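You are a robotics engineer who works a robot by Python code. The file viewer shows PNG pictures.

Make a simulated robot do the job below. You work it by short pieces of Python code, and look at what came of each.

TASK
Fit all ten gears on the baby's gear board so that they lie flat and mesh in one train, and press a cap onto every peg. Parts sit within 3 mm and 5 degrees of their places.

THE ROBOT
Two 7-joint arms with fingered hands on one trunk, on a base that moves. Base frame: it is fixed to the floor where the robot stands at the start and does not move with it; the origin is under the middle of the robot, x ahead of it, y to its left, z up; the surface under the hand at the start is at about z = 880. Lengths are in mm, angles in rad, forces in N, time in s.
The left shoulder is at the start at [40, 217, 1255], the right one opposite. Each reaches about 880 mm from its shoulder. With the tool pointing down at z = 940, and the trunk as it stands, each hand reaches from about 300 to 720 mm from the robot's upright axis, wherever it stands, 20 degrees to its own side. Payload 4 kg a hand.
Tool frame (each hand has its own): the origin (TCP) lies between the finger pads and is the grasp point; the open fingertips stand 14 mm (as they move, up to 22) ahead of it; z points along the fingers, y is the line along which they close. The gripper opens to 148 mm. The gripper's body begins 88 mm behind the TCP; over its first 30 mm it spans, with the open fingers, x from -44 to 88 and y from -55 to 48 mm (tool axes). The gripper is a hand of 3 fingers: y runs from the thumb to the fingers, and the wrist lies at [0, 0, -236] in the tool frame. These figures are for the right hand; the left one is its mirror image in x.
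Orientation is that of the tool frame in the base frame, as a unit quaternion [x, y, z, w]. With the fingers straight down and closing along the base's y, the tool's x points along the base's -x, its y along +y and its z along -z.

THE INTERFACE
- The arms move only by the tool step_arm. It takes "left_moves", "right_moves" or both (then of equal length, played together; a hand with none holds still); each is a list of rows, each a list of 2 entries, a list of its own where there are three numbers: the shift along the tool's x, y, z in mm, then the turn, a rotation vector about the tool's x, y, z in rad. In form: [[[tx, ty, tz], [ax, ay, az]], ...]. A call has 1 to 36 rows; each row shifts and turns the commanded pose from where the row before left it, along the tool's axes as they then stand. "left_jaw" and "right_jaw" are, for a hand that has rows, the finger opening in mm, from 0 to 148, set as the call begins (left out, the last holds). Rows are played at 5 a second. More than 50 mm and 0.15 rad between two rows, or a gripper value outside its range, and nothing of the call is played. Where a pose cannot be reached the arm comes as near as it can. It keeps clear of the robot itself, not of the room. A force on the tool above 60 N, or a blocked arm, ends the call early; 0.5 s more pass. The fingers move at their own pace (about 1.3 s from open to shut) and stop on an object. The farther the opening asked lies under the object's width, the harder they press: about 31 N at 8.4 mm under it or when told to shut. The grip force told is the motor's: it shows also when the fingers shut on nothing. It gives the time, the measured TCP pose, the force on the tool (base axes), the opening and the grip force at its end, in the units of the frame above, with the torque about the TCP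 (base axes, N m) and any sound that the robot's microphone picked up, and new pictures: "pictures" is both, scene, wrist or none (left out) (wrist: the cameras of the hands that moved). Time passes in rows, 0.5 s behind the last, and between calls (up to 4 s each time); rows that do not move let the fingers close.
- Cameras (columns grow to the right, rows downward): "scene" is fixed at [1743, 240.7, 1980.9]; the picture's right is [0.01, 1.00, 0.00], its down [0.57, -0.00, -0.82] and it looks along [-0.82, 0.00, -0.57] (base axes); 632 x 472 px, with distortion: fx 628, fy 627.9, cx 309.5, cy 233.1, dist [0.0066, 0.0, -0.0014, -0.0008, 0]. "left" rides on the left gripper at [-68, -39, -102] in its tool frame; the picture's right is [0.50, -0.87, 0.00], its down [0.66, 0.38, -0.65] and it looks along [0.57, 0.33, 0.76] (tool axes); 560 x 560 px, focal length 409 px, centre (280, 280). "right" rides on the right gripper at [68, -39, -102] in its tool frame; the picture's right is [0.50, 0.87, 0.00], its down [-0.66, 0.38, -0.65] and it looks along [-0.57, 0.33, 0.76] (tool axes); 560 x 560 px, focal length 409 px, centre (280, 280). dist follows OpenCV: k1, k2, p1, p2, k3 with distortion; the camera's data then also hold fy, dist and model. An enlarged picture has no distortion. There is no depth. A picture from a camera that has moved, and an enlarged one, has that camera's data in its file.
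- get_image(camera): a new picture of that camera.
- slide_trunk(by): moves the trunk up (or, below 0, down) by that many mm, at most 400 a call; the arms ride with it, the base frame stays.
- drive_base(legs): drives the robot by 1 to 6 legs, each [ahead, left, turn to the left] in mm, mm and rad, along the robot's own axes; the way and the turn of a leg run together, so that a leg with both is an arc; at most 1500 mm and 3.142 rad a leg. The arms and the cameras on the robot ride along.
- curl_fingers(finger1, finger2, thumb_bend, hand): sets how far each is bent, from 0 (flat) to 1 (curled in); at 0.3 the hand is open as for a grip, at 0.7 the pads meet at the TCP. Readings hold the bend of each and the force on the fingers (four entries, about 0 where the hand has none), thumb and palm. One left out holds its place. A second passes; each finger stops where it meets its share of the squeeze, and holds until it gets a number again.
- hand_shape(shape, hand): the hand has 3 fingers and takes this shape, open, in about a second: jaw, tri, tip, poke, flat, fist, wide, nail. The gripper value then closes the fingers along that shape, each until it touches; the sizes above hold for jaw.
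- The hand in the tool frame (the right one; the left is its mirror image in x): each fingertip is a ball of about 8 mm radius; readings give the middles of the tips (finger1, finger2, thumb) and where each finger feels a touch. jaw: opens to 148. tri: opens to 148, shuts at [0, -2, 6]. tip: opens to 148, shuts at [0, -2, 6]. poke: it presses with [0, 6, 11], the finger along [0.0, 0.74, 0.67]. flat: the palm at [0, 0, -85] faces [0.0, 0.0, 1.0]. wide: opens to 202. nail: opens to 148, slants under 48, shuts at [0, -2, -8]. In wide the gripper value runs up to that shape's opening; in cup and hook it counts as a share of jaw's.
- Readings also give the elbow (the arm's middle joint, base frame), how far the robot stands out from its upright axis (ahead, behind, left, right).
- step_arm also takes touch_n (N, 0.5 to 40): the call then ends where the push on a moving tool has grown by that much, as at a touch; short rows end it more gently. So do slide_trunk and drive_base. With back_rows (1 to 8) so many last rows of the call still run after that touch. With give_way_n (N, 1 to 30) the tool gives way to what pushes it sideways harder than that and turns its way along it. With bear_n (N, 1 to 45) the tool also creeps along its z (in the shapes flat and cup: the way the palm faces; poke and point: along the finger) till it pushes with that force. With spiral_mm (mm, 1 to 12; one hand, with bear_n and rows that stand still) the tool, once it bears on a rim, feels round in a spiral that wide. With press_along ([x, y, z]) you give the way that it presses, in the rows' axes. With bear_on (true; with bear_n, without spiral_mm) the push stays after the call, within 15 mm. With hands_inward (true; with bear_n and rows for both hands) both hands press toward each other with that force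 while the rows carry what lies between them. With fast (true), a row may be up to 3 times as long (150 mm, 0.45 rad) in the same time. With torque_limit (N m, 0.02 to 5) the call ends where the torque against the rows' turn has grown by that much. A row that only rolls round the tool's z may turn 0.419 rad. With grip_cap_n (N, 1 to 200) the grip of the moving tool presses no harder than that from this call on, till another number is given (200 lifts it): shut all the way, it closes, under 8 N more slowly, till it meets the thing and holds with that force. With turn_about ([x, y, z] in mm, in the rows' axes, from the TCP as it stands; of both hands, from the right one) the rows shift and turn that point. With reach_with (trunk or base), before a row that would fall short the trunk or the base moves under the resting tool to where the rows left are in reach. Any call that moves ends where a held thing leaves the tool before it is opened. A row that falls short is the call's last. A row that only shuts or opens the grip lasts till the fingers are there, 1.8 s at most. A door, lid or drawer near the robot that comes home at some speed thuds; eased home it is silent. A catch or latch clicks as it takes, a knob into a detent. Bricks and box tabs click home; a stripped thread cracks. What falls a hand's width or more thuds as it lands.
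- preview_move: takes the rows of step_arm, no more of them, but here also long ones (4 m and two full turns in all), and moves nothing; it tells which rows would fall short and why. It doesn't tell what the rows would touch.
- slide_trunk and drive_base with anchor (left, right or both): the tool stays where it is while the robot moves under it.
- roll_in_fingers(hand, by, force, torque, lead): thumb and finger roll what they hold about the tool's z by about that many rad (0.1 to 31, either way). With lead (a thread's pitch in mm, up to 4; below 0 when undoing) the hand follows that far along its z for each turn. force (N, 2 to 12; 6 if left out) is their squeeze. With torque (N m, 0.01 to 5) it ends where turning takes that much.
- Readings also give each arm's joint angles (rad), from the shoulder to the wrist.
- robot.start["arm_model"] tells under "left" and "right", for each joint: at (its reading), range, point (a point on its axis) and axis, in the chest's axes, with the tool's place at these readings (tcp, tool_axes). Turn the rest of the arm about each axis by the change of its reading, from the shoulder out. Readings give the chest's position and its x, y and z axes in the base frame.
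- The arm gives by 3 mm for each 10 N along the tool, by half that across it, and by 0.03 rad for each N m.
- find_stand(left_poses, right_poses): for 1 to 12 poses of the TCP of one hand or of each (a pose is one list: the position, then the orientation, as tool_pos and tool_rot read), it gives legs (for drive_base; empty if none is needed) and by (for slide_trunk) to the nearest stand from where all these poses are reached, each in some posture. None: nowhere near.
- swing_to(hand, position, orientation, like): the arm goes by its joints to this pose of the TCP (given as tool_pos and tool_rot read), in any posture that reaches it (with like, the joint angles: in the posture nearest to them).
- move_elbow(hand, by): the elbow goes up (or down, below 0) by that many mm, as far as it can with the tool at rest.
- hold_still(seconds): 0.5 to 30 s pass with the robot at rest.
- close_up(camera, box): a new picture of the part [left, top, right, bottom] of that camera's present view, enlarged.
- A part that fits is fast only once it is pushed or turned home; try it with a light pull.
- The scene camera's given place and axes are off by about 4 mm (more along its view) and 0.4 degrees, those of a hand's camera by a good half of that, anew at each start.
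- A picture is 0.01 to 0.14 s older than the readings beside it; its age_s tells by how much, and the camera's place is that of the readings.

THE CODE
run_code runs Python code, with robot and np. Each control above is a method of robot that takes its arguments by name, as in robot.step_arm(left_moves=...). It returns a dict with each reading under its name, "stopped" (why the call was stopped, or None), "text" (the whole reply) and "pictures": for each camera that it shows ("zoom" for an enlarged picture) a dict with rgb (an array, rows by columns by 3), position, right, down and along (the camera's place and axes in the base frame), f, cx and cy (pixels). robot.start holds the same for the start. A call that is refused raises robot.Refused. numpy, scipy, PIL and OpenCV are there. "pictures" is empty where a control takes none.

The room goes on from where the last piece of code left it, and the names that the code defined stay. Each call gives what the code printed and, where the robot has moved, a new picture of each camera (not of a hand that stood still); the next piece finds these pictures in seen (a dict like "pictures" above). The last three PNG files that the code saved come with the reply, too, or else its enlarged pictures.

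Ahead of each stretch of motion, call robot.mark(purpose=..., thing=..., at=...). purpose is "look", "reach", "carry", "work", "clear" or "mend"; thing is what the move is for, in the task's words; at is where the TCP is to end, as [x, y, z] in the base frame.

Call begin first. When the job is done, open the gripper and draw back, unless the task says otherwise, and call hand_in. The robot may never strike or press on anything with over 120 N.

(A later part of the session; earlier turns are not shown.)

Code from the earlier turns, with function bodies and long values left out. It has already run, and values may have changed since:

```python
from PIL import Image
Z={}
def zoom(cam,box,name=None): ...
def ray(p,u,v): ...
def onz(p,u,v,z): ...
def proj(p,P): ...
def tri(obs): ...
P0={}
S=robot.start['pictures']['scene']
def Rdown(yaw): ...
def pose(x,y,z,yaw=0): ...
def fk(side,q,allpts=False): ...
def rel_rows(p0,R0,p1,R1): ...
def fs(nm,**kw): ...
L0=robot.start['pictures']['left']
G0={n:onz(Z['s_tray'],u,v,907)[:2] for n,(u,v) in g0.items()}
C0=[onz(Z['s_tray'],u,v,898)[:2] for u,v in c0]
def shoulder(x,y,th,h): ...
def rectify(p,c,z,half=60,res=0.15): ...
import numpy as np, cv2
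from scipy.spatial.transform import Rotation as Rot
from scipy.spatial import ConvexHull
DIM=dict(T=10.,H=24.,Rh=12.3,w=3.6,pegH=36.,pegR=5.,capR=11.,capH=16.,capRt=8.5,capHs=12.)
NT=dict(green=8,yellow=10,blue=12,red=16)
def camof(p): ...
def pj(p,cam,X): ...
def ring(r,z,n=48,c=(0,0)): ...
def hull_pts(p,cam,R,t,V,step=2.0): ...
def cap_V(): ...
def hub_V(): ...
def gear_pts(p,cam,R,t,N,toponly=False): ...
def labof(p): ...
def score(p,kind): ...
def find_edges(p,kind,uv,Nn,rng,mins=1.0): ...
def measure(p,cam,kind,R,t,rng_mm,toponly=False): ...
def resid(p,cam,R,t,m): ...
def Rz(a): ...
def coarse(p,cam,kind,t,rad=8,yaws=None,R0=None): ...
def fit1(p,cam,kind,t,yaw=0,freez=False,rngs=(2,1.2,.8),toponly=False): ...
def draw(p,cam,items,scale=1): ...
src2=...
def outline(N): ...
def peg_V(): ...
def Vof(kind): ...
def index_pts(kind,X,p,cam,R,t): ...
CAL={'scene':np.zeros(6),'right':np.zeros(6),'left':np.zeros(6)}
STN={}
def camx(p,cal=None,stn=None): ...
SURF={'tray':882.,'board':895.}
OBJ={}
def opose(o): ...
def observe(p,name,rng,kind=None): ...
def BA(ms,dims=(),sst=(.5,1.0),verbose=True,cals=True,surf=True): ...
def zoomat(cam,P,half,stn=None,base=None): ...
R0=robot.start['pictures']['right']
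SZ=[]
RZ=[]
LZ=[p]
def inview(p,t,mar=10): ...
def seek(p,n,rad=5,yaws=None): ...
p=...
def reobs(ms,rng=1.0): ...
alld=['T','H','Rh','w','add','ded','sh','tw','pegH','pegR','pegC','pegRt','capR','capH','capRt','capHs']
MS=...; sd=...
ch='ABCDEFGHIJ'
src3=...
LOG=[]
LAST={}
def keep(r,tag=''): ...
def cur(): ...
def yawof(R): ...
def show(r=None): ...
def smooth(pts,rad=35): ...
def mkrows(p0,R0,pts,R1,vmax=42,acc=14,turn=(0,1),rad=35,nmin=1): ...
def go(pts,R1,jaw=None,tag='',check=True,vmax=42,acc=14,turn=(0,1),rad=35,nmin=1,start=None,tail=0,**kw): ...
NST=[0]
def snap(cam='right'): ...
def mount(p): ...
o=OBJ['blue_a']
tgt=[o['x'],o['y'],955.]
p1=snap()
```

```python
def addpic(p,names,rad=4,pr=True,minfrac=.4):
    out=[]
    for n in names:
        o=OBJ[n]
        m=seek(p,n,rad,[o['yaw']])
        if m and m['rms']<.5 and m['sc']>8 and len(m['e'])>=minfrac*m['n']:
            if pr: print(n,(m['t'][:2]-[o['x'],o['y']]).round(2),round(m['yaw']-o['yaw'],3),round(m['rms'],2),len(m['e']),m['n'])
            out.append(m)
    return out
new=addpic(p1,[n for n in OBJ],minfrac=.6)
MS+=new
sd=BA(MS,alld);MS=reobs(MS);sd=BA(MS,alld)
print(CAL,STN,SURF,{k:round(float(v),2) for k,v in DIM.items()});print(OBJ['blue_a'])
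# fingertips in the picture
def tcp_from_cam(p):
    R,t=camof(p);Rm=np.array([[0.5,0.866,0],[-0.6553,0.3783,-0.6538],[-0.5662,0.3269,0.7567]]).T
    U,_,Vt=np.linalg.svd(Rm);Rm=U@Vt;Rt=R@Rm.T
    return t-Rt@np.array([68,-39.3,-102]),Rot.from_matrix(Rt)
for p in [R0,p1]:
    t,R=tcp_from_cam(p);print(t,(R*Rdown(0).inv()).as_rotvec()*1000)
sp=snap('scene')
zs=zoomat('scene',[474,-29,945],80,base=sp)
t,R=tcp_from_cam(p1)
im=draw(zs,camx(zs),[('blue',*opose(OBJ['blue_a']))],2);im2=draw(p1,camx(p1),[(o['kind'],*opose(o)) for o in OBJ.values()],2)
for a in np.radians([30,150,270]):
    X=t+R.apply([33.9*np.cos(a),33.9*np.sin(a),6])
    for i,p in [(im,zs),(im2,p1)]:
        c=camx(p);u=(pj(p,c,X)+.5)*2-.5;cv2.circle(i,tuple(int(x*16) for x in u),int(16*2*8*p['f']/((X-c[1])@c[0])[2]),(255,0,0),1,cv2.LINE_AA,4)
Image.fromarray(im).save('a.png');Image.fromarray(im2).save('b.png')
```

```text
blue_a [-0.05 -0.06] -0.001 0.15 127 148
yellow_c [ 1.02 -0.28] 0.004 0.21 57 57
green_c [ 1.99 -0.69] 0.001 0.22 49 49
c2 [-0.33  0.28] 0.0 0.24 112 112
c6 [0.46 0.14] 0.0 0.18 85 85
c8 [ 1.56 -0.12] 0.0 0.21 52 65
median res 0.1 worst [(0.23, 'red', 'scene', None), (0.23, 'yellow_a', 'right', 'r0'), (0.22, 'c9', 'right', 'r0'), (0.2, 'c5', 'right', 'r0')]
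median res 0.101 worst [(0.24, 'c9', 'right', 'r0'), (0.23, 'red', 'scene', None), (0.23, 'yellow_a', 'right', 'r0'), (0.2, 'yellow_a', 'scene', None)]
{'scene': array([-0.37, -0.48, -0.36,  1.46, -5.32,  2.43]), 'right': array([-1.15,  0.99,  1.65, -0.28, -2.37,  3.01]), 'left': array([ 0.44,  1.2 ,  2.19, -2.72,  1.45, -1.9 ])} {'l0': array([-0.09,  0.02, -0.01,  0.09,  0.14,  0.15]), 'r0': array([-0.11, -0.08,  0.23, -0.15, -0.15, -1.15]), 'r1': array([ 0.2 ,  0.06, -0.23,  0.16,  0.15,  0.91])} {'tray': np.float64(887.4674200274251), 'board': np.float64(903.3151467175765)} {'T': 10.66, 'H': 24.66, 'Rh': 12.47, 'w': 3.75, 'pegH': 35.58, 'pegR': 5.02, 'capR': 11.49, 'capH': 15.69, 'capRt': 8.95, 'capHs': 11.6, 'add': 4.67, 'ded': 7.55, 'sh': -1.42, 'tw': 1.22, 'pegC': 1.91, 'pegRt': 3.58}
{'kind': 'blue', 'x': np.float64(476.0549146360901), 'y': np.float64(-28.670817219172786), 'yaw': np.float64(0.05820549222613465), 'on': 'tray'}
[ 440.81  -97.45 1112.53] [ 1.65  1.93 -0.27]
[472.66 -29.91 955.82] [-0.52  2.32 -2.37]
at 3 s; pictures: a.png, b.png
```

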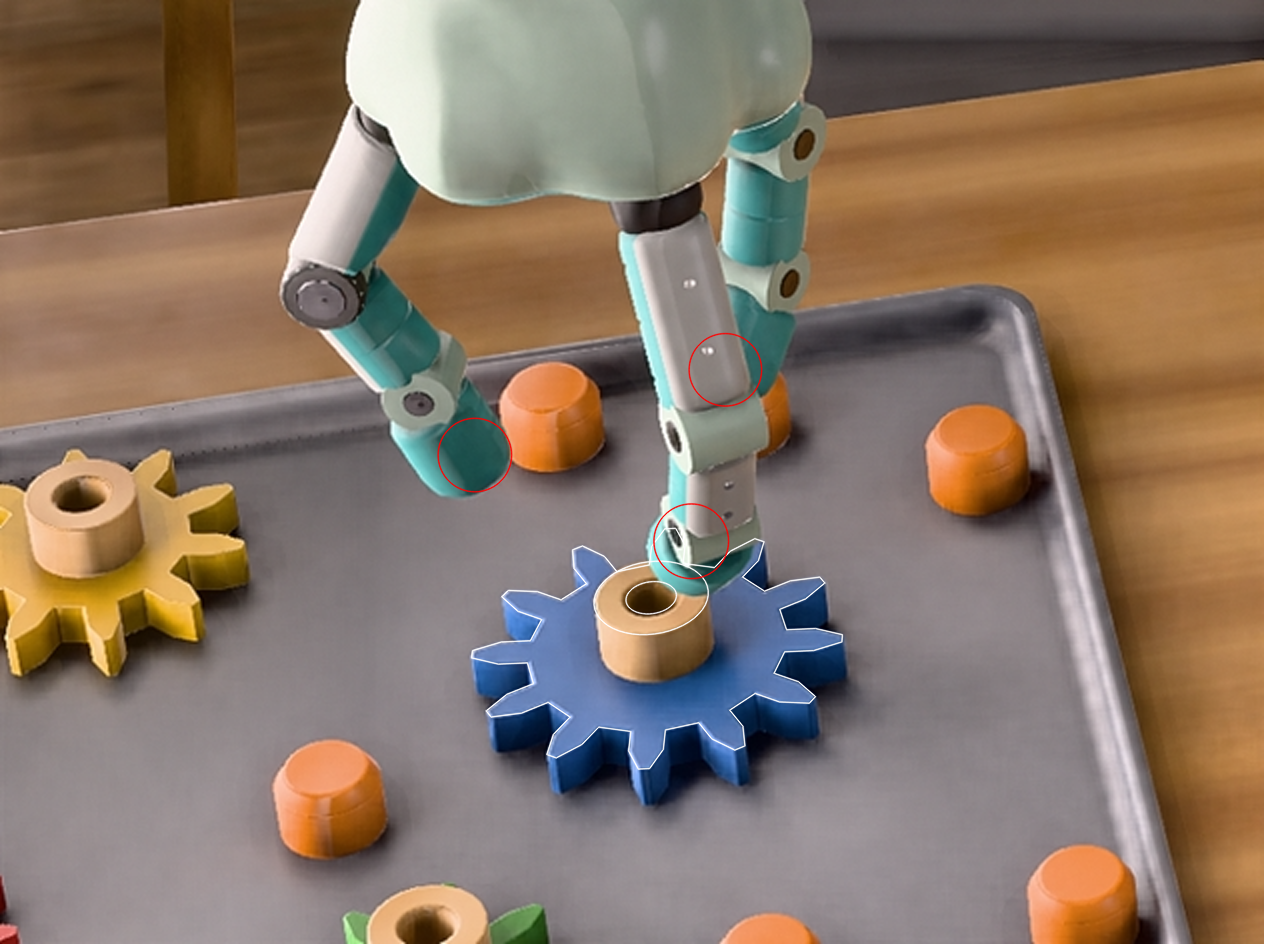

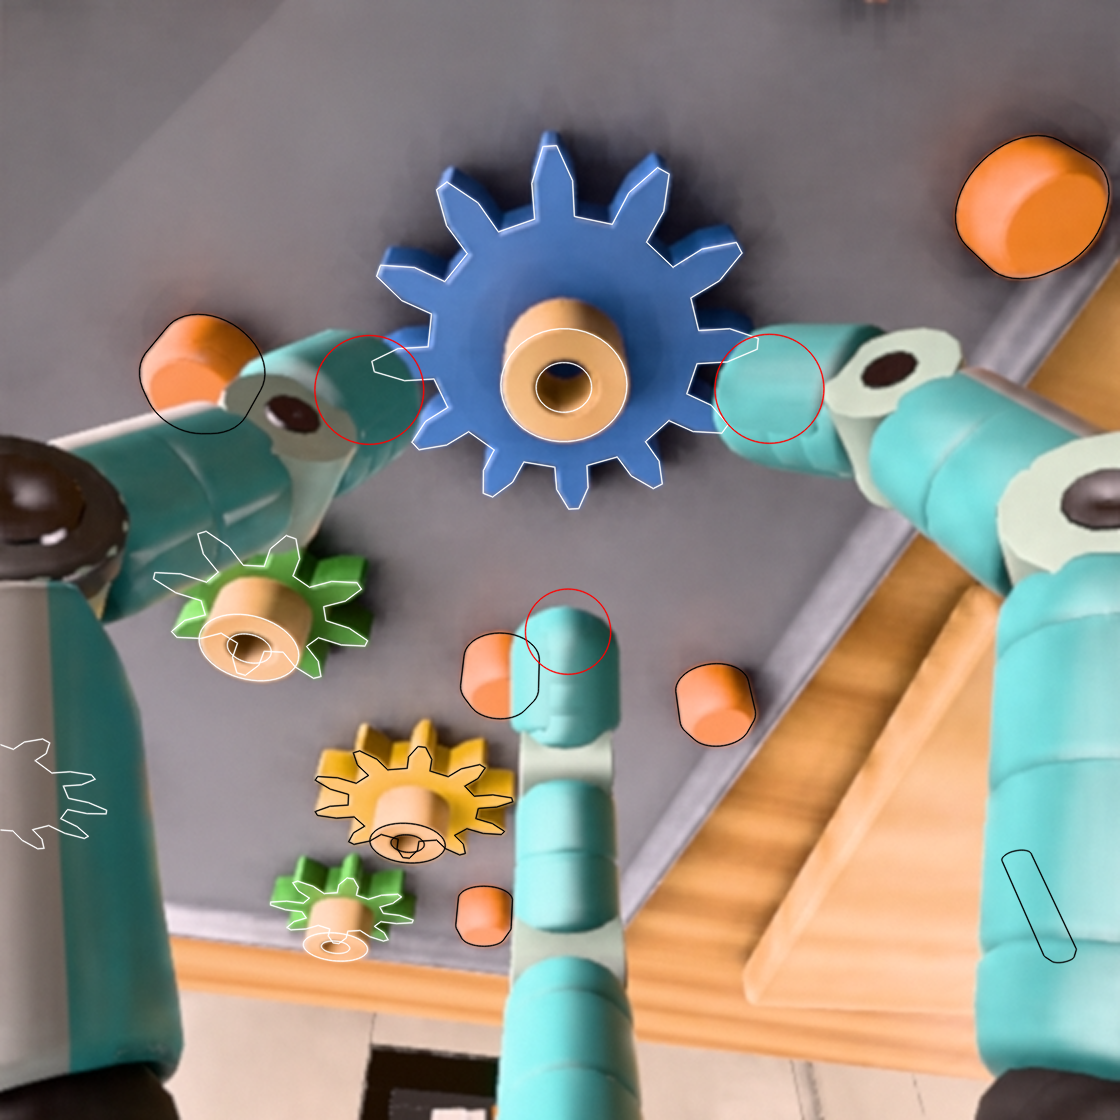

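```python
CUR={}
def cur():
    if CUR.get('t')!=len(LOG):
        p=snap();CUR.update(t=len(LOG),p=p,pose=tcp_from_cam(p))
    return CUR['pose'][0].copy(),CUR['pose'][1]
def curpic(): cur();return CUR['p']
CUR.update(t=len(LOG),p=p1,pose=tcp_from_cam(p1))
o=OBJ['blue_a'];p0,Rc=cur()
rows=mkrows(p0,Rc,[[o['x'],o['y'],940],[o['x'],o['y'],917]],Rdown(0),vmax=5,acc=5,rad=8)+[[[0,0,1.2],[0,0,0]]]*8+[[[0,0,-1.5],[0,0,0]]]
r=keep(robot.step_arm(right_moves=rows,right_jaw=38,touch_n=2.5,back_rows=1),'touch blue_a');show()
print(cur()[0])
```

```text
t 6.9 stop stopped in row 18 (right hand): the force on the tool changed by as much as was asked; the commanded pose now lies on the row's line, as far along as the tool got pos [476.6, -28.2, 911.0] yaw 0.0 tilt [4. 0.] F [0.7, 0.3, 1.1] Tq [0.08, 0.04, 0.03] open 38.7 grip 0.1
   tips [[22.3, 12.6, 5.8], [-23.8, 13.0, 5.2], [0.7, -26.9, 6.2]] ff [1.4, 0.0, 0.1, 0.1, 0.0, 0.0] q [1.358, 0.297, -1.609, 1.663, -2.353, 1.798, 2.391] elb [390.3, -293.9, 1177.7] chest [4.7, 1.4, 1254.0]
    ["right joints allow a turn about the tool's z of: [0.873, -5.585]", "stopped in row 18 (right hand): the force on the tool changed by as much as was asked; the commanded pose now lies on the row's line, as far along as the tool got"]
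[477.07 -27.72 911.67]
at 7 s; pictures: scene, right
```

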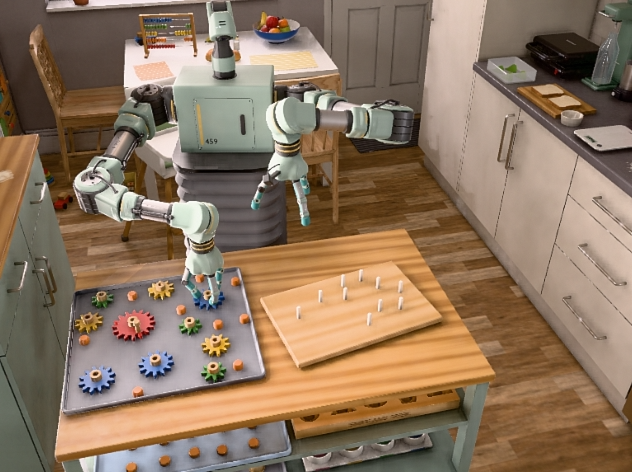

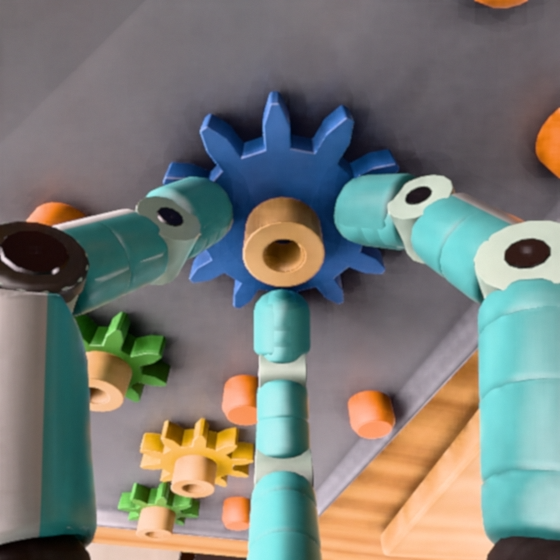

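```python
p2=curpic()
new=addpic(p2,['blue_a','yellow_c','green_c','c6'],minfrac=.4);MS+=new
p0,Rc=cur()
rows=[rel_rows(p0,Rc,[o['x'],o['y'],912.7],Rdown(0))]+[[[0,0,0],[0,0,0]]]*3
r=keep(robot.step_arm(right_moves=rows,right_jaw=12,grip_cap_n=20),'grip blue_a');show()
print(cur()[0]);p3=curpic()
addpic(p3,['blue_a','yellow_c','green_c','c6'],minfrac=.2)
```

```text
blue_a [1.72 0.83] 0.001 0.15 84 138
yellow_c [4.18 1.49] 0.005 0.24 54 57
green_c [6.09 1.6 ] 0.004 0.32 41 49
c6 [2.65 1.95] 0.0 0.16 90 90
t 8.2 stop None pos [476.0, -30.1, 911.4] yaw 0.0 tilt [4. 0.] F [-0.1, 0.1, 0.3] Tq [0.02, 0.01, 0.02] open 24.1 grip 16.8
   tips [[16.3, 8.8, 5.4], [-15.6, 8.8, 5.4], [-0.1, -15.3, 4.2]] ff [12.8, 12.1, 0.0, 0.0, 12.7, 0.1] q [1.358, 0.304, -1.609, 1.674, -2.354, 1.799, 2.395] elb [389.3, -298.6, 1178.7] chest [4.8, 1.3, 1254.0]
    ["right joints allow a turn about the tool's z of: [0.873, -5.585]"]
[474.92 -29.86 910.82]
blue_a [1.45 0.79] 0.05 0.13 85 138
yellow_c [-1.47 -0.02] 0.004 0.2 52 57
green_c [-1.77 -0.35] 0.002 0.31 41 49
c6 [-0.89 -0.27] 0.0 0.17 90 90
at 8 s; pictures: scene, right
```

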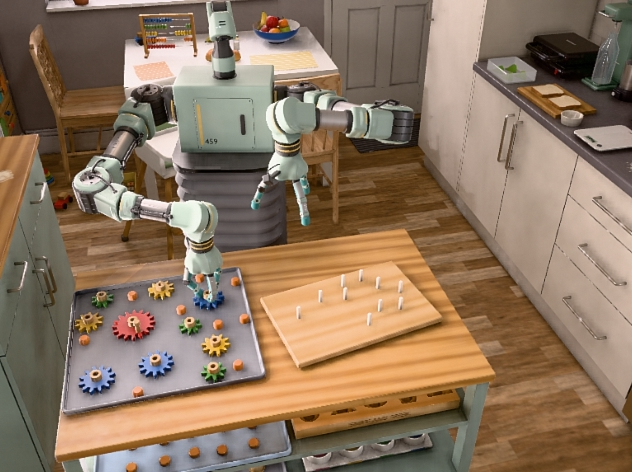

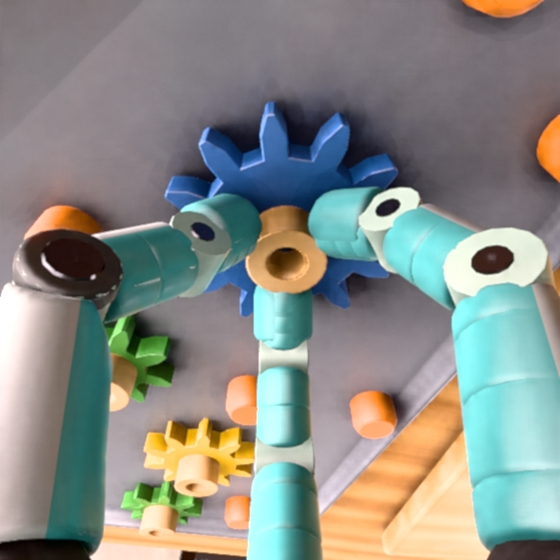

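```python
robot.mark(purpose='carry',thing='blue gear',at=[589,387,975])
p0,Rc=cur()
r=go([[p0[0],p0[1],1000]],Rc,tag='lift blue_a',acc=10)
p4=curpic()
th=np.radians(50);d=np.array([10,70])-np.array(LAST['robot x, y, heading'][:2])
V=np.array([[np.sin(th),-(1-np.cos(th))],[1-np.cos(th),np.sin(th)]])/th
al=np.linalg.solve(V,d);print(al)
if LAST['right_opening']>18:
    r=keep(robot.drive_base(legs=[[float(al[0]),float(al[1]),float(th)]]),'drive');show();print(r['robot x, y, heading'],r['left_tool_pos'])
    p5=curpic()
```

```text
t 9.9 stop None pos [476.6, -29.0, 1001.1] yaw 0.002 tilt [-4. -2.] F [0.2, 1.4, -0.8] Tq [0.02, 0.01, -0.02] open 24.3 grip 20.2
   tips [[14.6, 8.8, 5.2], [-16.5, 9.7, 4.8], [-0.3, -16.2, 3.6]] ff [16.8, 15.6, 0.0, 0.0, 16.0, 0.0] q [1.52, 0.309, -1.55, 1.714, -2.243, 1.93, 2.349] elb [394.9, -300.1, 1237.9] chest [4.8, 1.3, 1254.0]
    ["right joints allow a turn about the tool's z of: [1.047, -5.411]"]
[42.26 57.64]
t 12.7 stop None pos [347.2, 410.7, 1001.1] yaw 0.863 tilt [-2.  -5.3] F [0.5, -0.8, -0.4] Tq [-0.01, 0.01, -0.04] open 24.3 grip 19.8
   tips [[14.6, 8.8, 5.2], [-14.7, 9.5, 4.2], [-0.3, -16.2, 3.6]] ff [16.4, 15.6, 0.0, 0.0, 15.9, 0.0] q [1.52, 0.309, -1.55, 1.714, -2.243, 1.93, 2.349] elb [497.2, 173.9, 1237.7] chest [18.5, 72.7, 1254.1]
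[15.4, 67.5, 0.863] [139.9, 503.4, 1145.5]
at 13 s; pictures: scene, right, left
```

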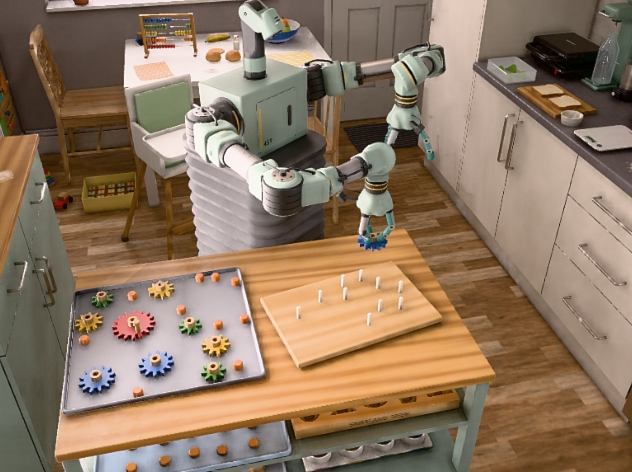

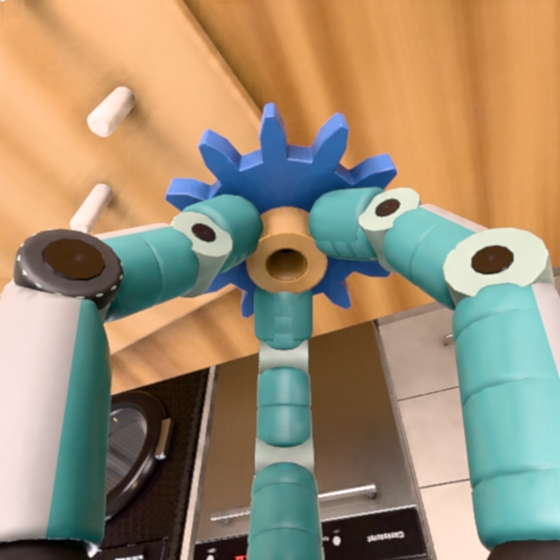

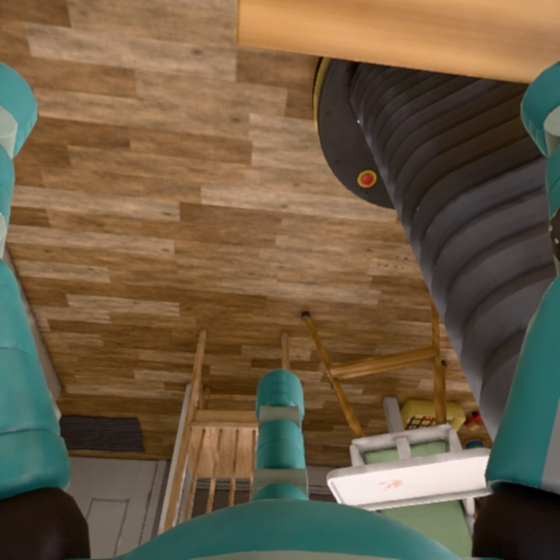

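```python
src4=r'''
Rm_=np.array([[0.5,0.866,0],[-0.6553,0.3783,-0.6538],[-0.5662,0.3269,0.7567]]).T
U_,_,Vt_=np.linalg.svd(Rm_);Rm_=U_@Vt_;tm_=np.array([68,-39.26,-102.])
def fuse(p,rd):
    """mean of the camera's given pose and the one from the tool reading"""
    R,t=camof(p);Rt=Rot.from_quat(rd['right_tool_rot']).as_matrix();R2=Rt@Rm_;t2=np.array(rd['right_tool_pos'])+Rt@tm_
    p['_c']=(Rot.from_matrix([R,R2]).mean().as_matrix(),(t+t2)/2)
def snap(cam='right'):
    p=robot.get_image(camera=cam)['pictures'][cam];NST[0]+=1;p['cam']=cam;p['stn']=f'{cam[0]}{NST[0]}' if cam!='scene' else None
    p['rd']=dict(LAST)
    if cam=='right': fuse(p,LAST)
    return p
def tool_of(p):
    """best estimate of the TCP pose when this hand picture was taken"""
    R,t=camx(p);c=CAL['right'];R=R@Rot.from_rotvec(c[3:]/1000).as_matrix().T;t=t-R@c[:3];Rt=R@Rm_.T
    return t-Rt@tm_,Rot.from_matrix(Rt)
def curpic():
    if CUR.get('t')!=len(LOG): CUR.update(t=len(LOG),p=snap())
    return CUR['p']
def cur(): return tool_of(curpic())
_zoomat=zoomat
def zoomat(cam,P,half,stn=None,base=None):
    p=_zoomat(cam,P,half,base=base);camx(base);p['_c']=base['_c'];return p
def opose(o):
    if 'z' in o: return Rot.from_rotvec([o['rx']/30,o['ry']/30,0]).as_matrix()@Rz(o['yaw']),np.array([o['x'],o['y'],o['z']])
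    return Rz(o['yaw']),np.array([o['x'],o['y'],SURF[o['on']]+o.get('dz',0)])
'''
open('mot2.py','w').write(src4); exec(src4)
s2=open('vis2.py').read()
s2=s2[s2.index('def BA('):]
s2=s2.replace("""        if o['kind'] in NT: add(('o',n,'yaw'),o['yaw']*30,o['yaw']*30,50)""",
"""        if o['kind'] in NT: add(('o',n,'yaw'),o['yaw']*30,o['yaw']*30,50)
        if 'z' in o:
            add(('o',n,'z'),o['z'],o.get('z0',o['z']),o.get('sz',50));add(('o',n,'rx'),o['rx'],0,o.get('st',1.));add(('o',n,'ry'),o['ry'],0,o.get('st',1.))""")
s2=s2.replace("sst=(.5,1.0)","sst=(.75,1.6),only=None").replace("if o.get('fix'): continue","if o.get('fix') or (only is not None and n not in only): continue")
open('vis3.py','w').write(s2);exec(s2)
for p in [R0]+RZ: fuse(p,robot.start)
for p in [p1,p2,p3,p4,p5]: fuse(p,p['rd'])
MS+=[m for m in addpic(p3,['yellow_c','green_c','c6'],pr=False)]
MS+=addpic(p4,[n for n in OBJ if n!='blue_a'],minfrac=.6)
MS+=addpic(p5,list('ABCDEFGHIJ'),minfrac=.6)
sd=BA(MS,alld);MS=reobs(MS);sd=BA(MS,alld)
print(CAL,STN,SURF,{k:round(float(v),2) for k,v in DIM.items()})
for p in [R0,p1,p2,p3,p4,p5]:
    t,R=tool_of(p);print(t,(R*Rdown(yawof(R)).inv()).as_rotvec()*1000,yawof(R))
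Image.fromarray(draw(p4,camx(p4),[(o['kind'],*opose(o)) for o in OBJ.values()],2)).save('a.png')
```

```text
yellow_c [0.76 0.43] 0.005 0.26 61 69
green_c [1.   0.24] 0.007 0.27 49 49
c2 [ 0.65 -0.17] 0.0 0.24 110 110
c4 [0.91 0.15] 0.0 0.27 94 96
c6 [0.54 0.25] 0.0 0.31 59 77
c8 [0.69 0.44] 0.0 0.16 38 59
E [-0.54  2.74] 0.0 0.12 79 79
F [-0.54  2.62] 0.0 0.13 73 86
median res 0.104 worst [(0.24, 'c9', 'right', 'r0'), (0.23, 'yellow_a', 'right', 'r0'), (0.23, 'yellow_c', 'right', 'r5'), (0.23, 'green_c', 'right', 'r5')]
median res 0.103 worst [(0.24, 'green_c', 'right', 'r5'), (0.23, 'yellow_a', 'right', 'r0'), (0.23, 'yellow_c', 'right', 'r5'), (0.23, 'c8', 'right', 'r5')]
{'scene': array([ 0.33, -1.04, -3.06,  1.5 , -5.43,  2.3 ]), 'right': array([-0.69, -0.66,  0.85, -0.5 , -1.93,  3.08]), 'left': array([ 0.57,  2.08,  2.45, -2.55,  1.62, -1.76])} {'l0': array([-0.28,  0.08,  0.04,  0.19,  0.36,  0.38]), 'r0': array([-0.69,  0.22,  0.45, -0.7 , -0.17, -0.39]), 'r1': array([ 0.7 , -0.27, -0.46,  0.07, -0.5 ,  1.08]), 'r3': array([-0.03,  0.09, -0.67,  0.33,  1.49, -0.38]), 'r4': array([ 0.29, -0.04,  0.29,  0.03, -0.68, -0.2 ]), 'r5': array([-0.1 ,  0.19,  0.26,  0.31,  0.16, -0.93]), 'r6': array([ 0.11, -0.28,  0.04,  0.31, -0.15,  0.25])} {'tray': np.float64(887.0009730517479), 'board': np.float64(902.8875575066336)} {'T': 10.65, 'H': 24.7, 'Rh': 12.49, 'w': 3.77, 'pegH': 35.66, 'pegR': 5.04, 'capR': 11.54, 'capH': 15.74, 'capRt': 8.95, 'capHs': 11.59, 'add': 4.74, 'ded': 7.46, 'sh': -1.33, 'tw': 1.23, 'pegC': 1.92, 'pegRt': 3.58}
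[ 441.3   -97.57 1113.5 ] [ 1.12  1.79 -0.  ] -0.0015243644302071343
[473.44 -29.67 955.94] [-0.18  2.66  0.  ] -0.0011077464134665817
[476.67 -27.88 910.57] [-0.06 -2.73 -0.  ] -0.0006687213298624709
[475.83 -30.05 911.45] [-0.05 -4.35 -0.  ] -0.0012514772225348965
[ 476.48  -29.47 1000.99] [-0.66  4.83  0.  ] 0.0006166638464076562
[ 346.36  409.81 1000.83] [-4.56  1.63  0.  ] 0.8625903813470647
at 13 s; pictures: a.png
```

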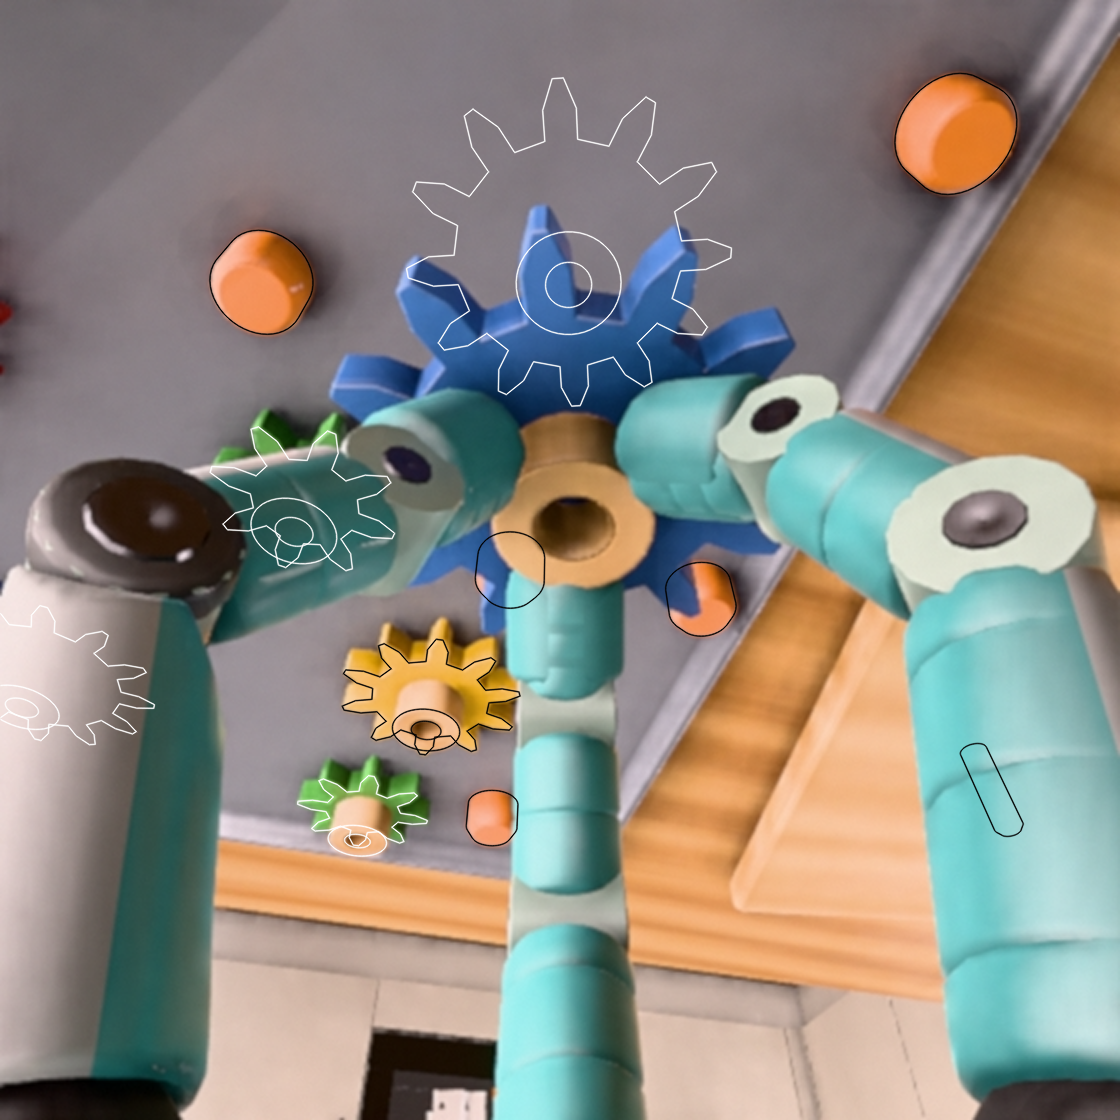

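```python
src5=r'''
FPOLY=[[(0,255),(20,233),(60,226),(100,233),(170,213),(200,203),(235,190),(260,203),(264,235),(245,264),(222,294),(195,302),(125,320),(110,332),(114,540),(100,560),(0,560)],
[(306,215),(325,188),(400,184),(422,198),(480,233),(530,224),(550,255),(547,280),(560,290),(560,560),(460,560),(450,305),(410,282),(375,262),(330,259),(308,240)],
[(252,288),(314,288),(316,470),(324,560),(246,560),(251,470)]]
def addmask(p,polys,grow=0):
    labof(p);m=np.zeros(p['rgb'].shape[:2],np.uint8)
    for P in polys: cv2.fillPoly(m,[np.round(np.array(P)).astype(np.int32)],1)
    if grow: m=cv2.dilate(m,np.ones((2*grow+1,2*grow+1),np.uint8))
    p['_teal']=p['_teal']|m
def silpolys(p,o):
    R,t=opose(o);c=camx(p)
    if ((t-c[1])@c[0])[2]<40: return []
    Vs=[Vof(o['kind'])]+([hub_V()] if o['kind'] in NT else [])
    out=[]
    for V in Vs:
        u=pj(p,c,V@R.T+t);out.append(u[ConvexHull(u).vertices])
    return out
def masked(p,objs,grow=2):
    labof(p);q=dict(p);q['_teal']=p['_teal'].copy()
    addmask(q,[P for o in objs for P in silpolys(p,o)],grow);return q
GONE=set()
def statics(): return [n for n in OBJ if n not in GONE and 'z' not in OBJ[n]]
def occluders(p,n,extra=()):
    """parts that stand between the camera and part n"""
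    c=camx(p)[1];o=OBJ[n];t=opose(o)[1];out=list(extra)
    for k in statics():
        if k==n: continue
        b=OBJ[k];tb=opose(b)[1];dd=np.linalg.norm(tb[:2]-t[:2])
        if dd>110: continue
        if dd<3:
            if b['kind']=='cap' or (o['kind']=='peg'): out.append(b)
        elif np.linalg.norm(tb[:2]-c[:2])<np.linalg.norm(t[:2]-c[:2]) and not (o['kind'] in NT and b['kind'] in NT) and b['kind'] not in NT: out.append(b)
    return out
def see_statics(p,extra=(),rad=3,maxd=420,minfrac=.4,pr=False,names=None):
    out=[]
    for n in (statics() if names is None else names):
        o=OBJ[n];t=opose(o)[1]
        if not inview(p,t+[0,0,8],0) or (p['cam']!='scene' and np.linalg.norm(t-camx(p)[1])>maxd): continue
        q=masked(p,occluders(p,n,extra));m=seek(q,n,rad,[o['yaw']])
        if m and m['rms']<.45 and len(m['e'])>=minfrac*m['n'] and np.linalg.norm(m['t'][:2]-[o['x'],o['y']])<rad+1.5:
            m['p']=p;m['q']=q;out.append(m)
            if pr: print('  ',n,(m['t'][:2]-[o['x'],o['y']]).round(2),round(m['yaw']-o['yaw'],3),round(m['rms'],2),len(m['e']),m['n'])
    return out
def reobs(ms,rng=1.0):
    out=[]
    for m in ms:
        k=observe(m.get('q',m['p']),m['name'],rng,m['kind'])
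        if k:
            k['p']=m['p']
            if 'q' in m: k['q']=m['q']
            out.append(k)
    return out
def obs_any(p,name,rng,kind=None,minn=12):
    o=OBJ[name];R,t=opose(o);cam=camx(p);kind=kind or o['kind']
    m=measure(p,cam,kind,R,t,rng)
    if m is None or len(m['X'])<minn: return None
    m['I'],m['J'],m['s']=index_pts(kind,m['X'],p,cam,R,t);m.update(p=p,name=name,kind=kind);return m
HELD={}
def fit_held(kind,first=False,save=True,pr=True):
    p=curpic();addmask(p,FPOLY);t,R=tool_of(p);name='h'+p['stn']
    c=t+R.apply(HELD['t']);yaw=yawof(R)+HELD.get('yaw',0)
    if first:
        ys=yaw+np.arange(-6,6)/12*2*np.pi/NT[kind] if kind in NT else [0]
        b=coarse(p,camx(p),kind,c,4,ys);c,yaw=b[1],b[2]
        f=fit1(p,camx(p),kind,c,yaw)
        if f: c,yaw=f['t'],f['yaw']
    o=OBJ[name]=dict(kind=kind,x=c[0],y=c[1],z=c[2],yaw=yaw,rx=0.,ry=0.,z0=c[2],sz=3.,st=1.)
    ms0=see_statics(p,[o]);sp=snap('scene');zs=zoomat('scene',c,100,base=sp)
    for rng,rs in [(1.5,None),(1.2,2.5),(.9,1.2),(.8,.9)]:
        ms=[obs_any(p,name,rng)]+([obs_any(zs,name,rs)] if rs else [])
        if kind in NT and rs: ms+=[obs_any(p,name,min(rng,1),'hub_'+kind)]
        ms=[m for m in ms if m]
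        sd=BA(ms0+ms,verbose=False,cals=False,surf=False,only=[name])
    t,R=tool_of(p);Rg,tg=opose(o)
    HELD.update(t=R.inv().apply(tg-t),yaw=o['yaw']-yawof(R),name=name,kind=kind,Rg=R.inv()*Rot.from_matrix(Rg),ms=ms0+ms)
    if pr:
        print('statics',[(m['name'],round(m['med'],2)) for m in ms0],'held',[(m['p']['cam'],len(m['e']),round(m['med'],2)) for m in ms])
        print('held at',tg,'sd',[round(sd[('o',name,k)],2) for k in 'xyz'],'yaw',round(o['yaw'],3),'tilt mrad',(np.array([o['rx'],o['ry']])/30*1000).round(0),'| in tool',HELD['t'],round(HELD['yaw'],3),'| tcp',t,'stn',STN[p['stn']])
    if save:
        its=[(kind,Rg,tg)]+[(OBJ[n]['kind'],*opose(OBJ[n])) for n in statics()]
        a=draw(p,camx(p),its);b=draw(zs,camx(zs),its,560/472)
        Image.fromarray(np.hstack([a,b[:560]])).save('held.png')
    return o
'''
open('mot3.py','w').write(src5); exec(src5)
GONE.add('blue_a')
CUR.update(t=len(LOG),p=p5)
HELD.update(t=np.array([0,0,24.5]),yaw=0.11)
o=fit_held('blue',first=True)
```

```text
statics [('E', 0.12), ('F', 0.1)] held [('right', 79, 0.17), ('scene', 61, 0.09), ('right', 33, 0.02)]
held at [345.45 410.83 978.54] sd [np.float64(0.18), np.float64(0.13), np.float64(0.15)] yaw 0.981 tilt mrad [ 1. -8.] | in tool [-0.35  1.38 22.37] 0.118 | tcp [ 346.3   409.77 1000.91] stn [ 0.04 -0.34  0.11  0.45 -0.27  0.29]
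at 13 s; pictures: held.png
```

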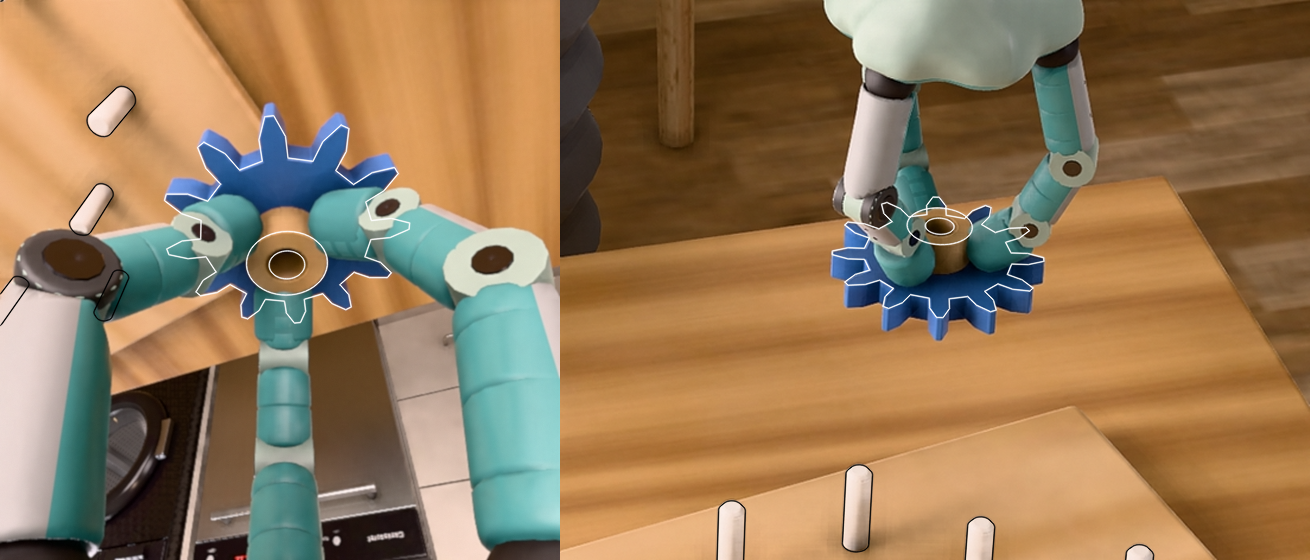

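```python
def pegxy(k): return np.array([OBJ[k]['x'],OBJ[k]['y']])
def tcp_for(P,R): return np.array(P,float)-R.apply(HELD['t'])
PEGTOP=SURF['board']+DIM['pegH']
R1=Rdown(0.25);T=tcp_for([*pegxy('J'),PEGTOP+8],R1);print(T)
r=go([[T[0],T[1],1000],T],R1,tag='hover J',turn=(0,.85),rad=28)
o=fit_held('blue')
print('offset from peg',opose(o)[1]-[*pegxy('J'),PEGTOP])
```

```text
[588.17 385.45 968.91]
t 15.8 stop None pos [588.3, 387.9, 969.8] yaw 0.244 tilt [-1.7 -2.2] F [0.3, 0.8, -0.8] Tq [0.0, -0.01, 0.01] open 24.4 grip 19.8
   tips [[14.6, 8.8, 5.2], [-14.7, 9.5, 4.2], [-0.3, -16.2, 3.6]] ff [16.7, 15.7, 0.0, 0.1, 15.7, 0.0] q [1.475, 0.515, -1.539, 1.157, -2.227, 1.843, 2.246] elb [533.0, 110.0, 1225.2] chest [18.8, 72.9, 1254.1]
    ["right joints allow a turn about the tool's z of: [1.047, -5.236]"]
statics [('H', 0.07), ('I', 0.05)] held [('right', 79, 0.19), ('scene', 69, 0.11), ('right', 32, 0.03)]
held at [587.65 388.05 946.67] sd [np.float64(0.14), np.float64(0.12), np.float64(0.14)] yaw 0.368 tilt mrad [ -1. -13.] | in tool [-0.36  1.39 22.13] 0.123 | tcp [587.64 386.68 968.81] stn [-0.25 -0.78 -0.21 -0.19  0.14 -0.12]
offset from peg [-0.52  1.18  8.13]
at 16 s; pictures: scene, right, held.png
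```

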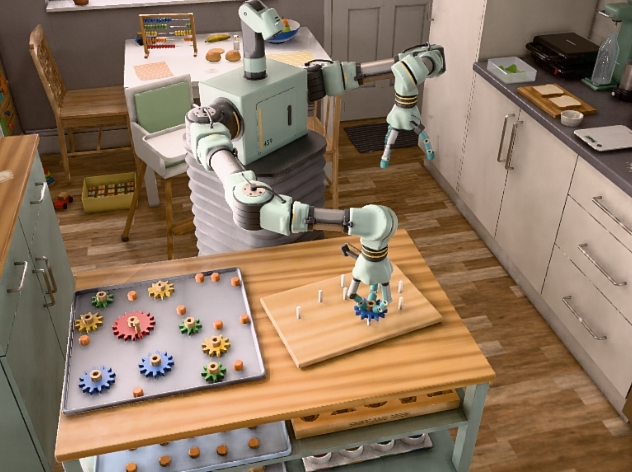

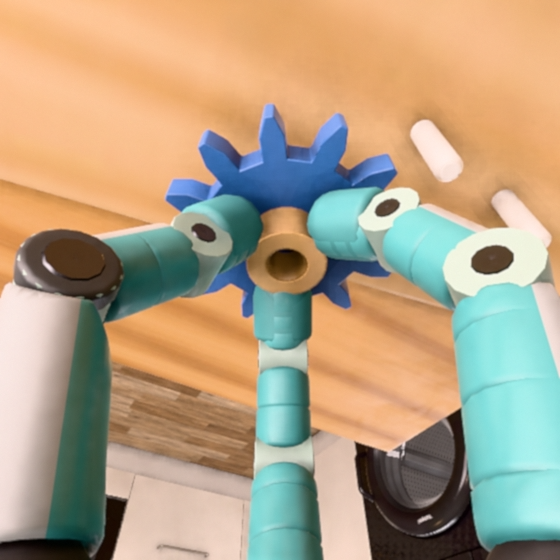

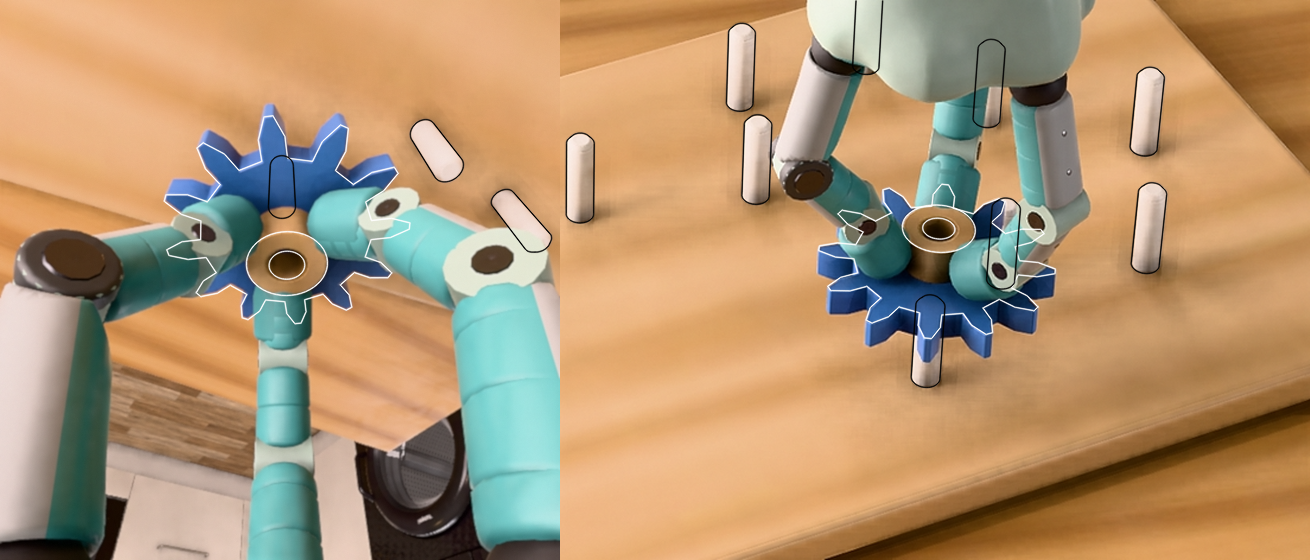

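```python
def steps_down(dxy,dzs,dyaw=0.,ncorr=2,level=True,center=None):
    """rows that go straight down by dzs, taking out dxy and dyaw in the first rows"""
    p0,R0=cur();R1=Rdown(yawof(R0)+dyaw) if level else Rot.from_euler('z',dyaw)*R0
    rows=[];P=p0.copy();Rp=R0;rv=(R0.inv()*R1).as_rotvec()
    for i,dz in enumerate(dzs):
        f=min(1,(i+1)/ncorr);Q=np.r_[p0[:2]+np.array(dxy)*f,P[2]-dz];Rq=R0*Rot.from_rotvec(rv*f)
        rows.append(rel_rows(P,Rp,Q,Rq));P,Rp=Q,Rq
    return rows
d=pegxy('J')-opose(o)[1][:2]
dz=[2.5,2.5,2.5,2,2,3]+[4.5]*5+[3,2,1.5,1.2,1.2,1.2]
print(sum(dz))
r=keep(robot.step_arm(right_moves=steps_down(d,dz),touch_n=4),'down J');show()
o=fit_held('blue')
print('offset from seat',opose(o)[1]-[*pegxy('J'),SURF['board']])
```

```text
47.1
t 19.8 stop stopped in row 17 (right hand): the force on the tool changed by as much as was asked; the commanded pose now lies on the row's line, as far along as the tool got pos [590.0, 386.1, 925.8] yaw 0.247 tilt [0. 0.] F [0.1, -0.6, 1.0] Tq [-0.06, 0.0, 0.02] open 24.3 grip 20.3
   tips [[15.8, 8.9, 4.3], [-16.0, 9.6, 3.8], [-0.3, -16.2, 3.6]] ff [17.2, 16.0, 0.0, 0.0, 17.8, 0.0] q [1.393, 0.508, -1.524, 1.131, -2.241, 1.759, 2.269] elb [531.5, 108.5, 1195.1] chest [18.6, 72.7, 1254.1]
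    ["right joints allow a turn about the tool's z of: [1.047, -5.236]", "stopped in row 17 (right hand): the force on the tool changed by as much as was asked; the commanded pose now lies on the row's line, as far along as the tool got"]
statics [('I', 0.06)] held [('right', 75, 0.11), ('scene', 67, 0.12), ('right', 31, 0.05)]
held at [587.78 386.7  903.01] sd [np.float64(0.15), np.float64(0.12), np.float64(0.16)] yaw 0.368 tilt mrad [-5. -4.] | in tool [-0.52  1.48 22.52] 0.122 | tcp [587.67 385.11 925.53] stn [-1.6  -0.48  0.01  0.3   0.93  0.17]
offset from seat [-0.39 -0.17  0.12]
at 20 s; pictures: scene, right, held.png
```

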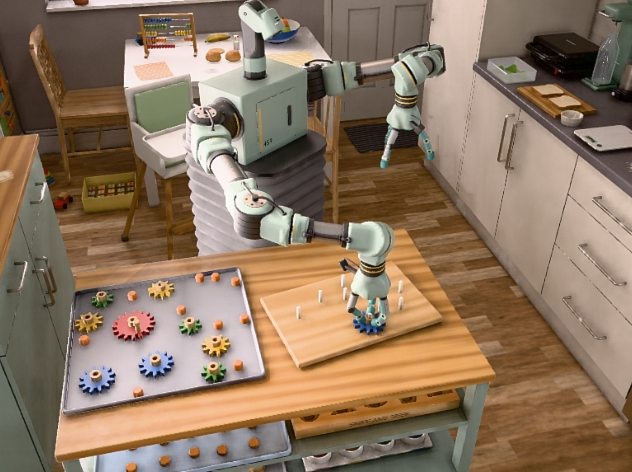

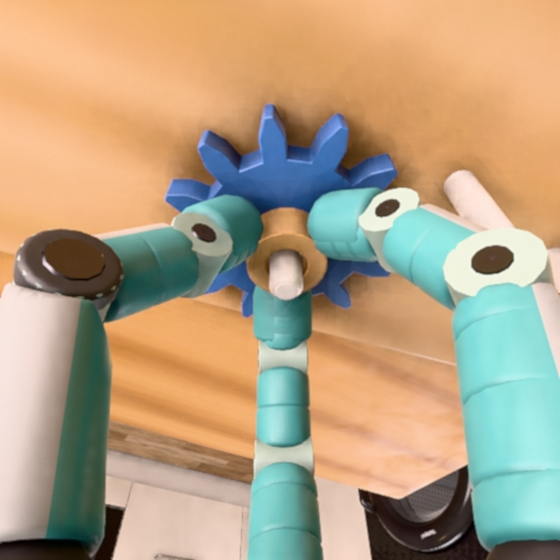

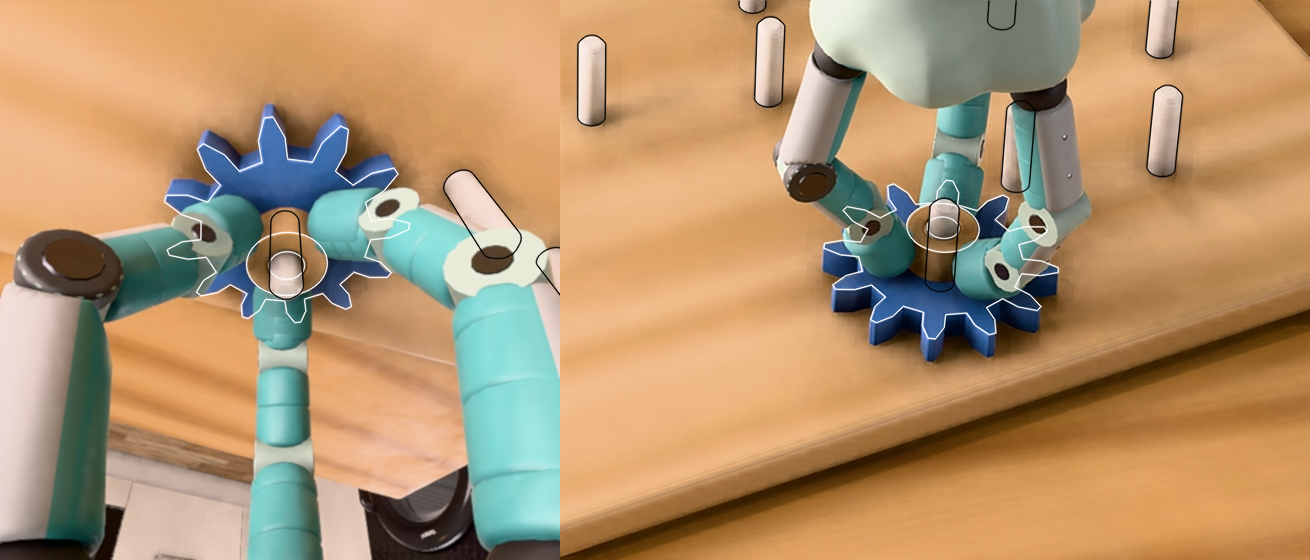

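```python
src6=r'''
SH=np.array([207.,-42.])
PLACED={}
def wrap(a,p=2*np.pi): return (a+p/2)%p-p/2
def mesh_yaw(prev,peg,kind):
    g=OBJ['g'+prev];d=pegxy(peg)-pegxy(prev);phi=np.arctan2(d[1],d[0])
    s1=(g['yaw']-phi)*NT[g['kind']]/(2*np.pi)
    return phi+np.pi+(0.5-s1)*2*np.pi/NT[kind]
def mesh_err(a,b):
    g=OBJ['g'+b];return wrap(g['yaw']-mesh_yaw(a,b,g['kind']),2*np.pi/NT[g['kind']])*3*NT[g['kind']]
def route(a,b,z,rmin=300):
    """way points at height z from a to b that keep away from the shoulder"""
    a=np.array(a[:2]);b=np.array(b[:2]);d=b-a;s=np.clip((SH-a)@d/(d@d),0,1);c=a+d*s;r=np.linalg.norm(c-SH)
    rm=min(rmin,max(np.linalg.norm(a-SH),np.linalg.norm(b-SH)))
    if r<rm-8 and .03<s<.97: return [np.r_[SH+(c-SH)/r*(rm+8),z]]
    return []
def release(peg,thing,jaw=33,up=42):
    p0,R0=cur();robot.mark(purpose='clear',thing=thing,at=[float(p0[0]),float(p0[1]),float(p0[2]+up)])
    dz=-np.array([0,1.5,2.5,6,12,13,7])*up/42
    r=keep(robot.step_arm(right_moves=steps_down([0,0],dz),right_jaw=jaw),'release '+peg);show()
def measure_gear(peg,pr=True):
    """pose of a gear on its peg from the scene camera (z and tilt free)"""
    n='g'+peg;o=OBJ[n];sp=snap('scene');zs=zoomat('scene',opose(o)[1],100,base=sp)
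    ys=o['yaw']+np.arange(-6,6)/12*2*np.pi/NT[o['kind']]
    b=coarse(zs,camx(zs),o['kind'],np.r_[pegxy(peg),SURF['board']],1,ys);f=fit1(zs,camx(zs),o['kind'],b[1],b[2])
    if pr: print('gear',peg,'off peg',(f['t'][:2]-pegxy(peg)).round(2),'yaw',round(f['yaw'],3),'was',round(o['yaw'],3),'rms',round(f['rms'],2),f['n'],f['of'])
    o.update(x=f['t'][0],y=f['t'][1],yaw=f['yaw']);return zs
def reach_to(name,thing,yaw,zg,jaw,zc=968.):
    o=OBJ[name];T=np.array([o['x'],o['y'],zg]);p0,R0=cur()
    robot.mark(purpose='reach',thing=thing,at=[float(a) for a in T])
    return go(route(p0,T,zc)+[[T[0],T[1],zc],T],yaw,jaw=jaw,tag='reach '+name,turn=(0,.75),rad=30,acc=12)
def locate(name=None,pr=True):
    """refine the hand's pose on the parts in view"""
    p=curpic();addmask(p,FPOLY);ms=see_statics(p,minfrac=.3)
    if ms: BA(ms,verbose=False,cals=False,surf=False,only=[])
    t,R=tool_of(p)
    if pr: print('seen',[(m['name'],round(m['med'],2)) for m in ms],'tcp',t,'stn',STN.get(p['stn']))
    if name: print('   part - tcp',np.array([OBJ[name]['x'],OBJ[name]['y']])-t[:2])
    return ms
'''
open('mot4.py','w').write(src6); exec(src6)
OBJ['gJ']=dict(kind='blue',x=o['x'],y=o['y'],yaw=o['yaw'],on='board')
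release('J','blue gear')
```

```text
t 21.6 stop None pos [587.4, 384.2, 967.5] yaw 0.245 tilt [-0.7  6. ] F [-0.4, 0.6, 0.0] Tq [-0.01, 0.01, 0.01] open 32.4 grip 0.0
   tips [[20.6, 11.7, 5.6], [-20.8, 11.8, 5.4], [0.3, -23.9, 6.1]] ff [0.1, 0.0, 0.0, 0.0, 0.0, 0.0] q [1.468, 0.529, -1.532, 1.182, -2.229, 1.834, 2.26] elb [537.8, 102.3, 1220.9] chest [18.7, 72.7, 1254.1]
    ["right joints allow a turn about the tool's z of: [1.047, -5.236]"]
at 22 s; pictures: scene, right
```

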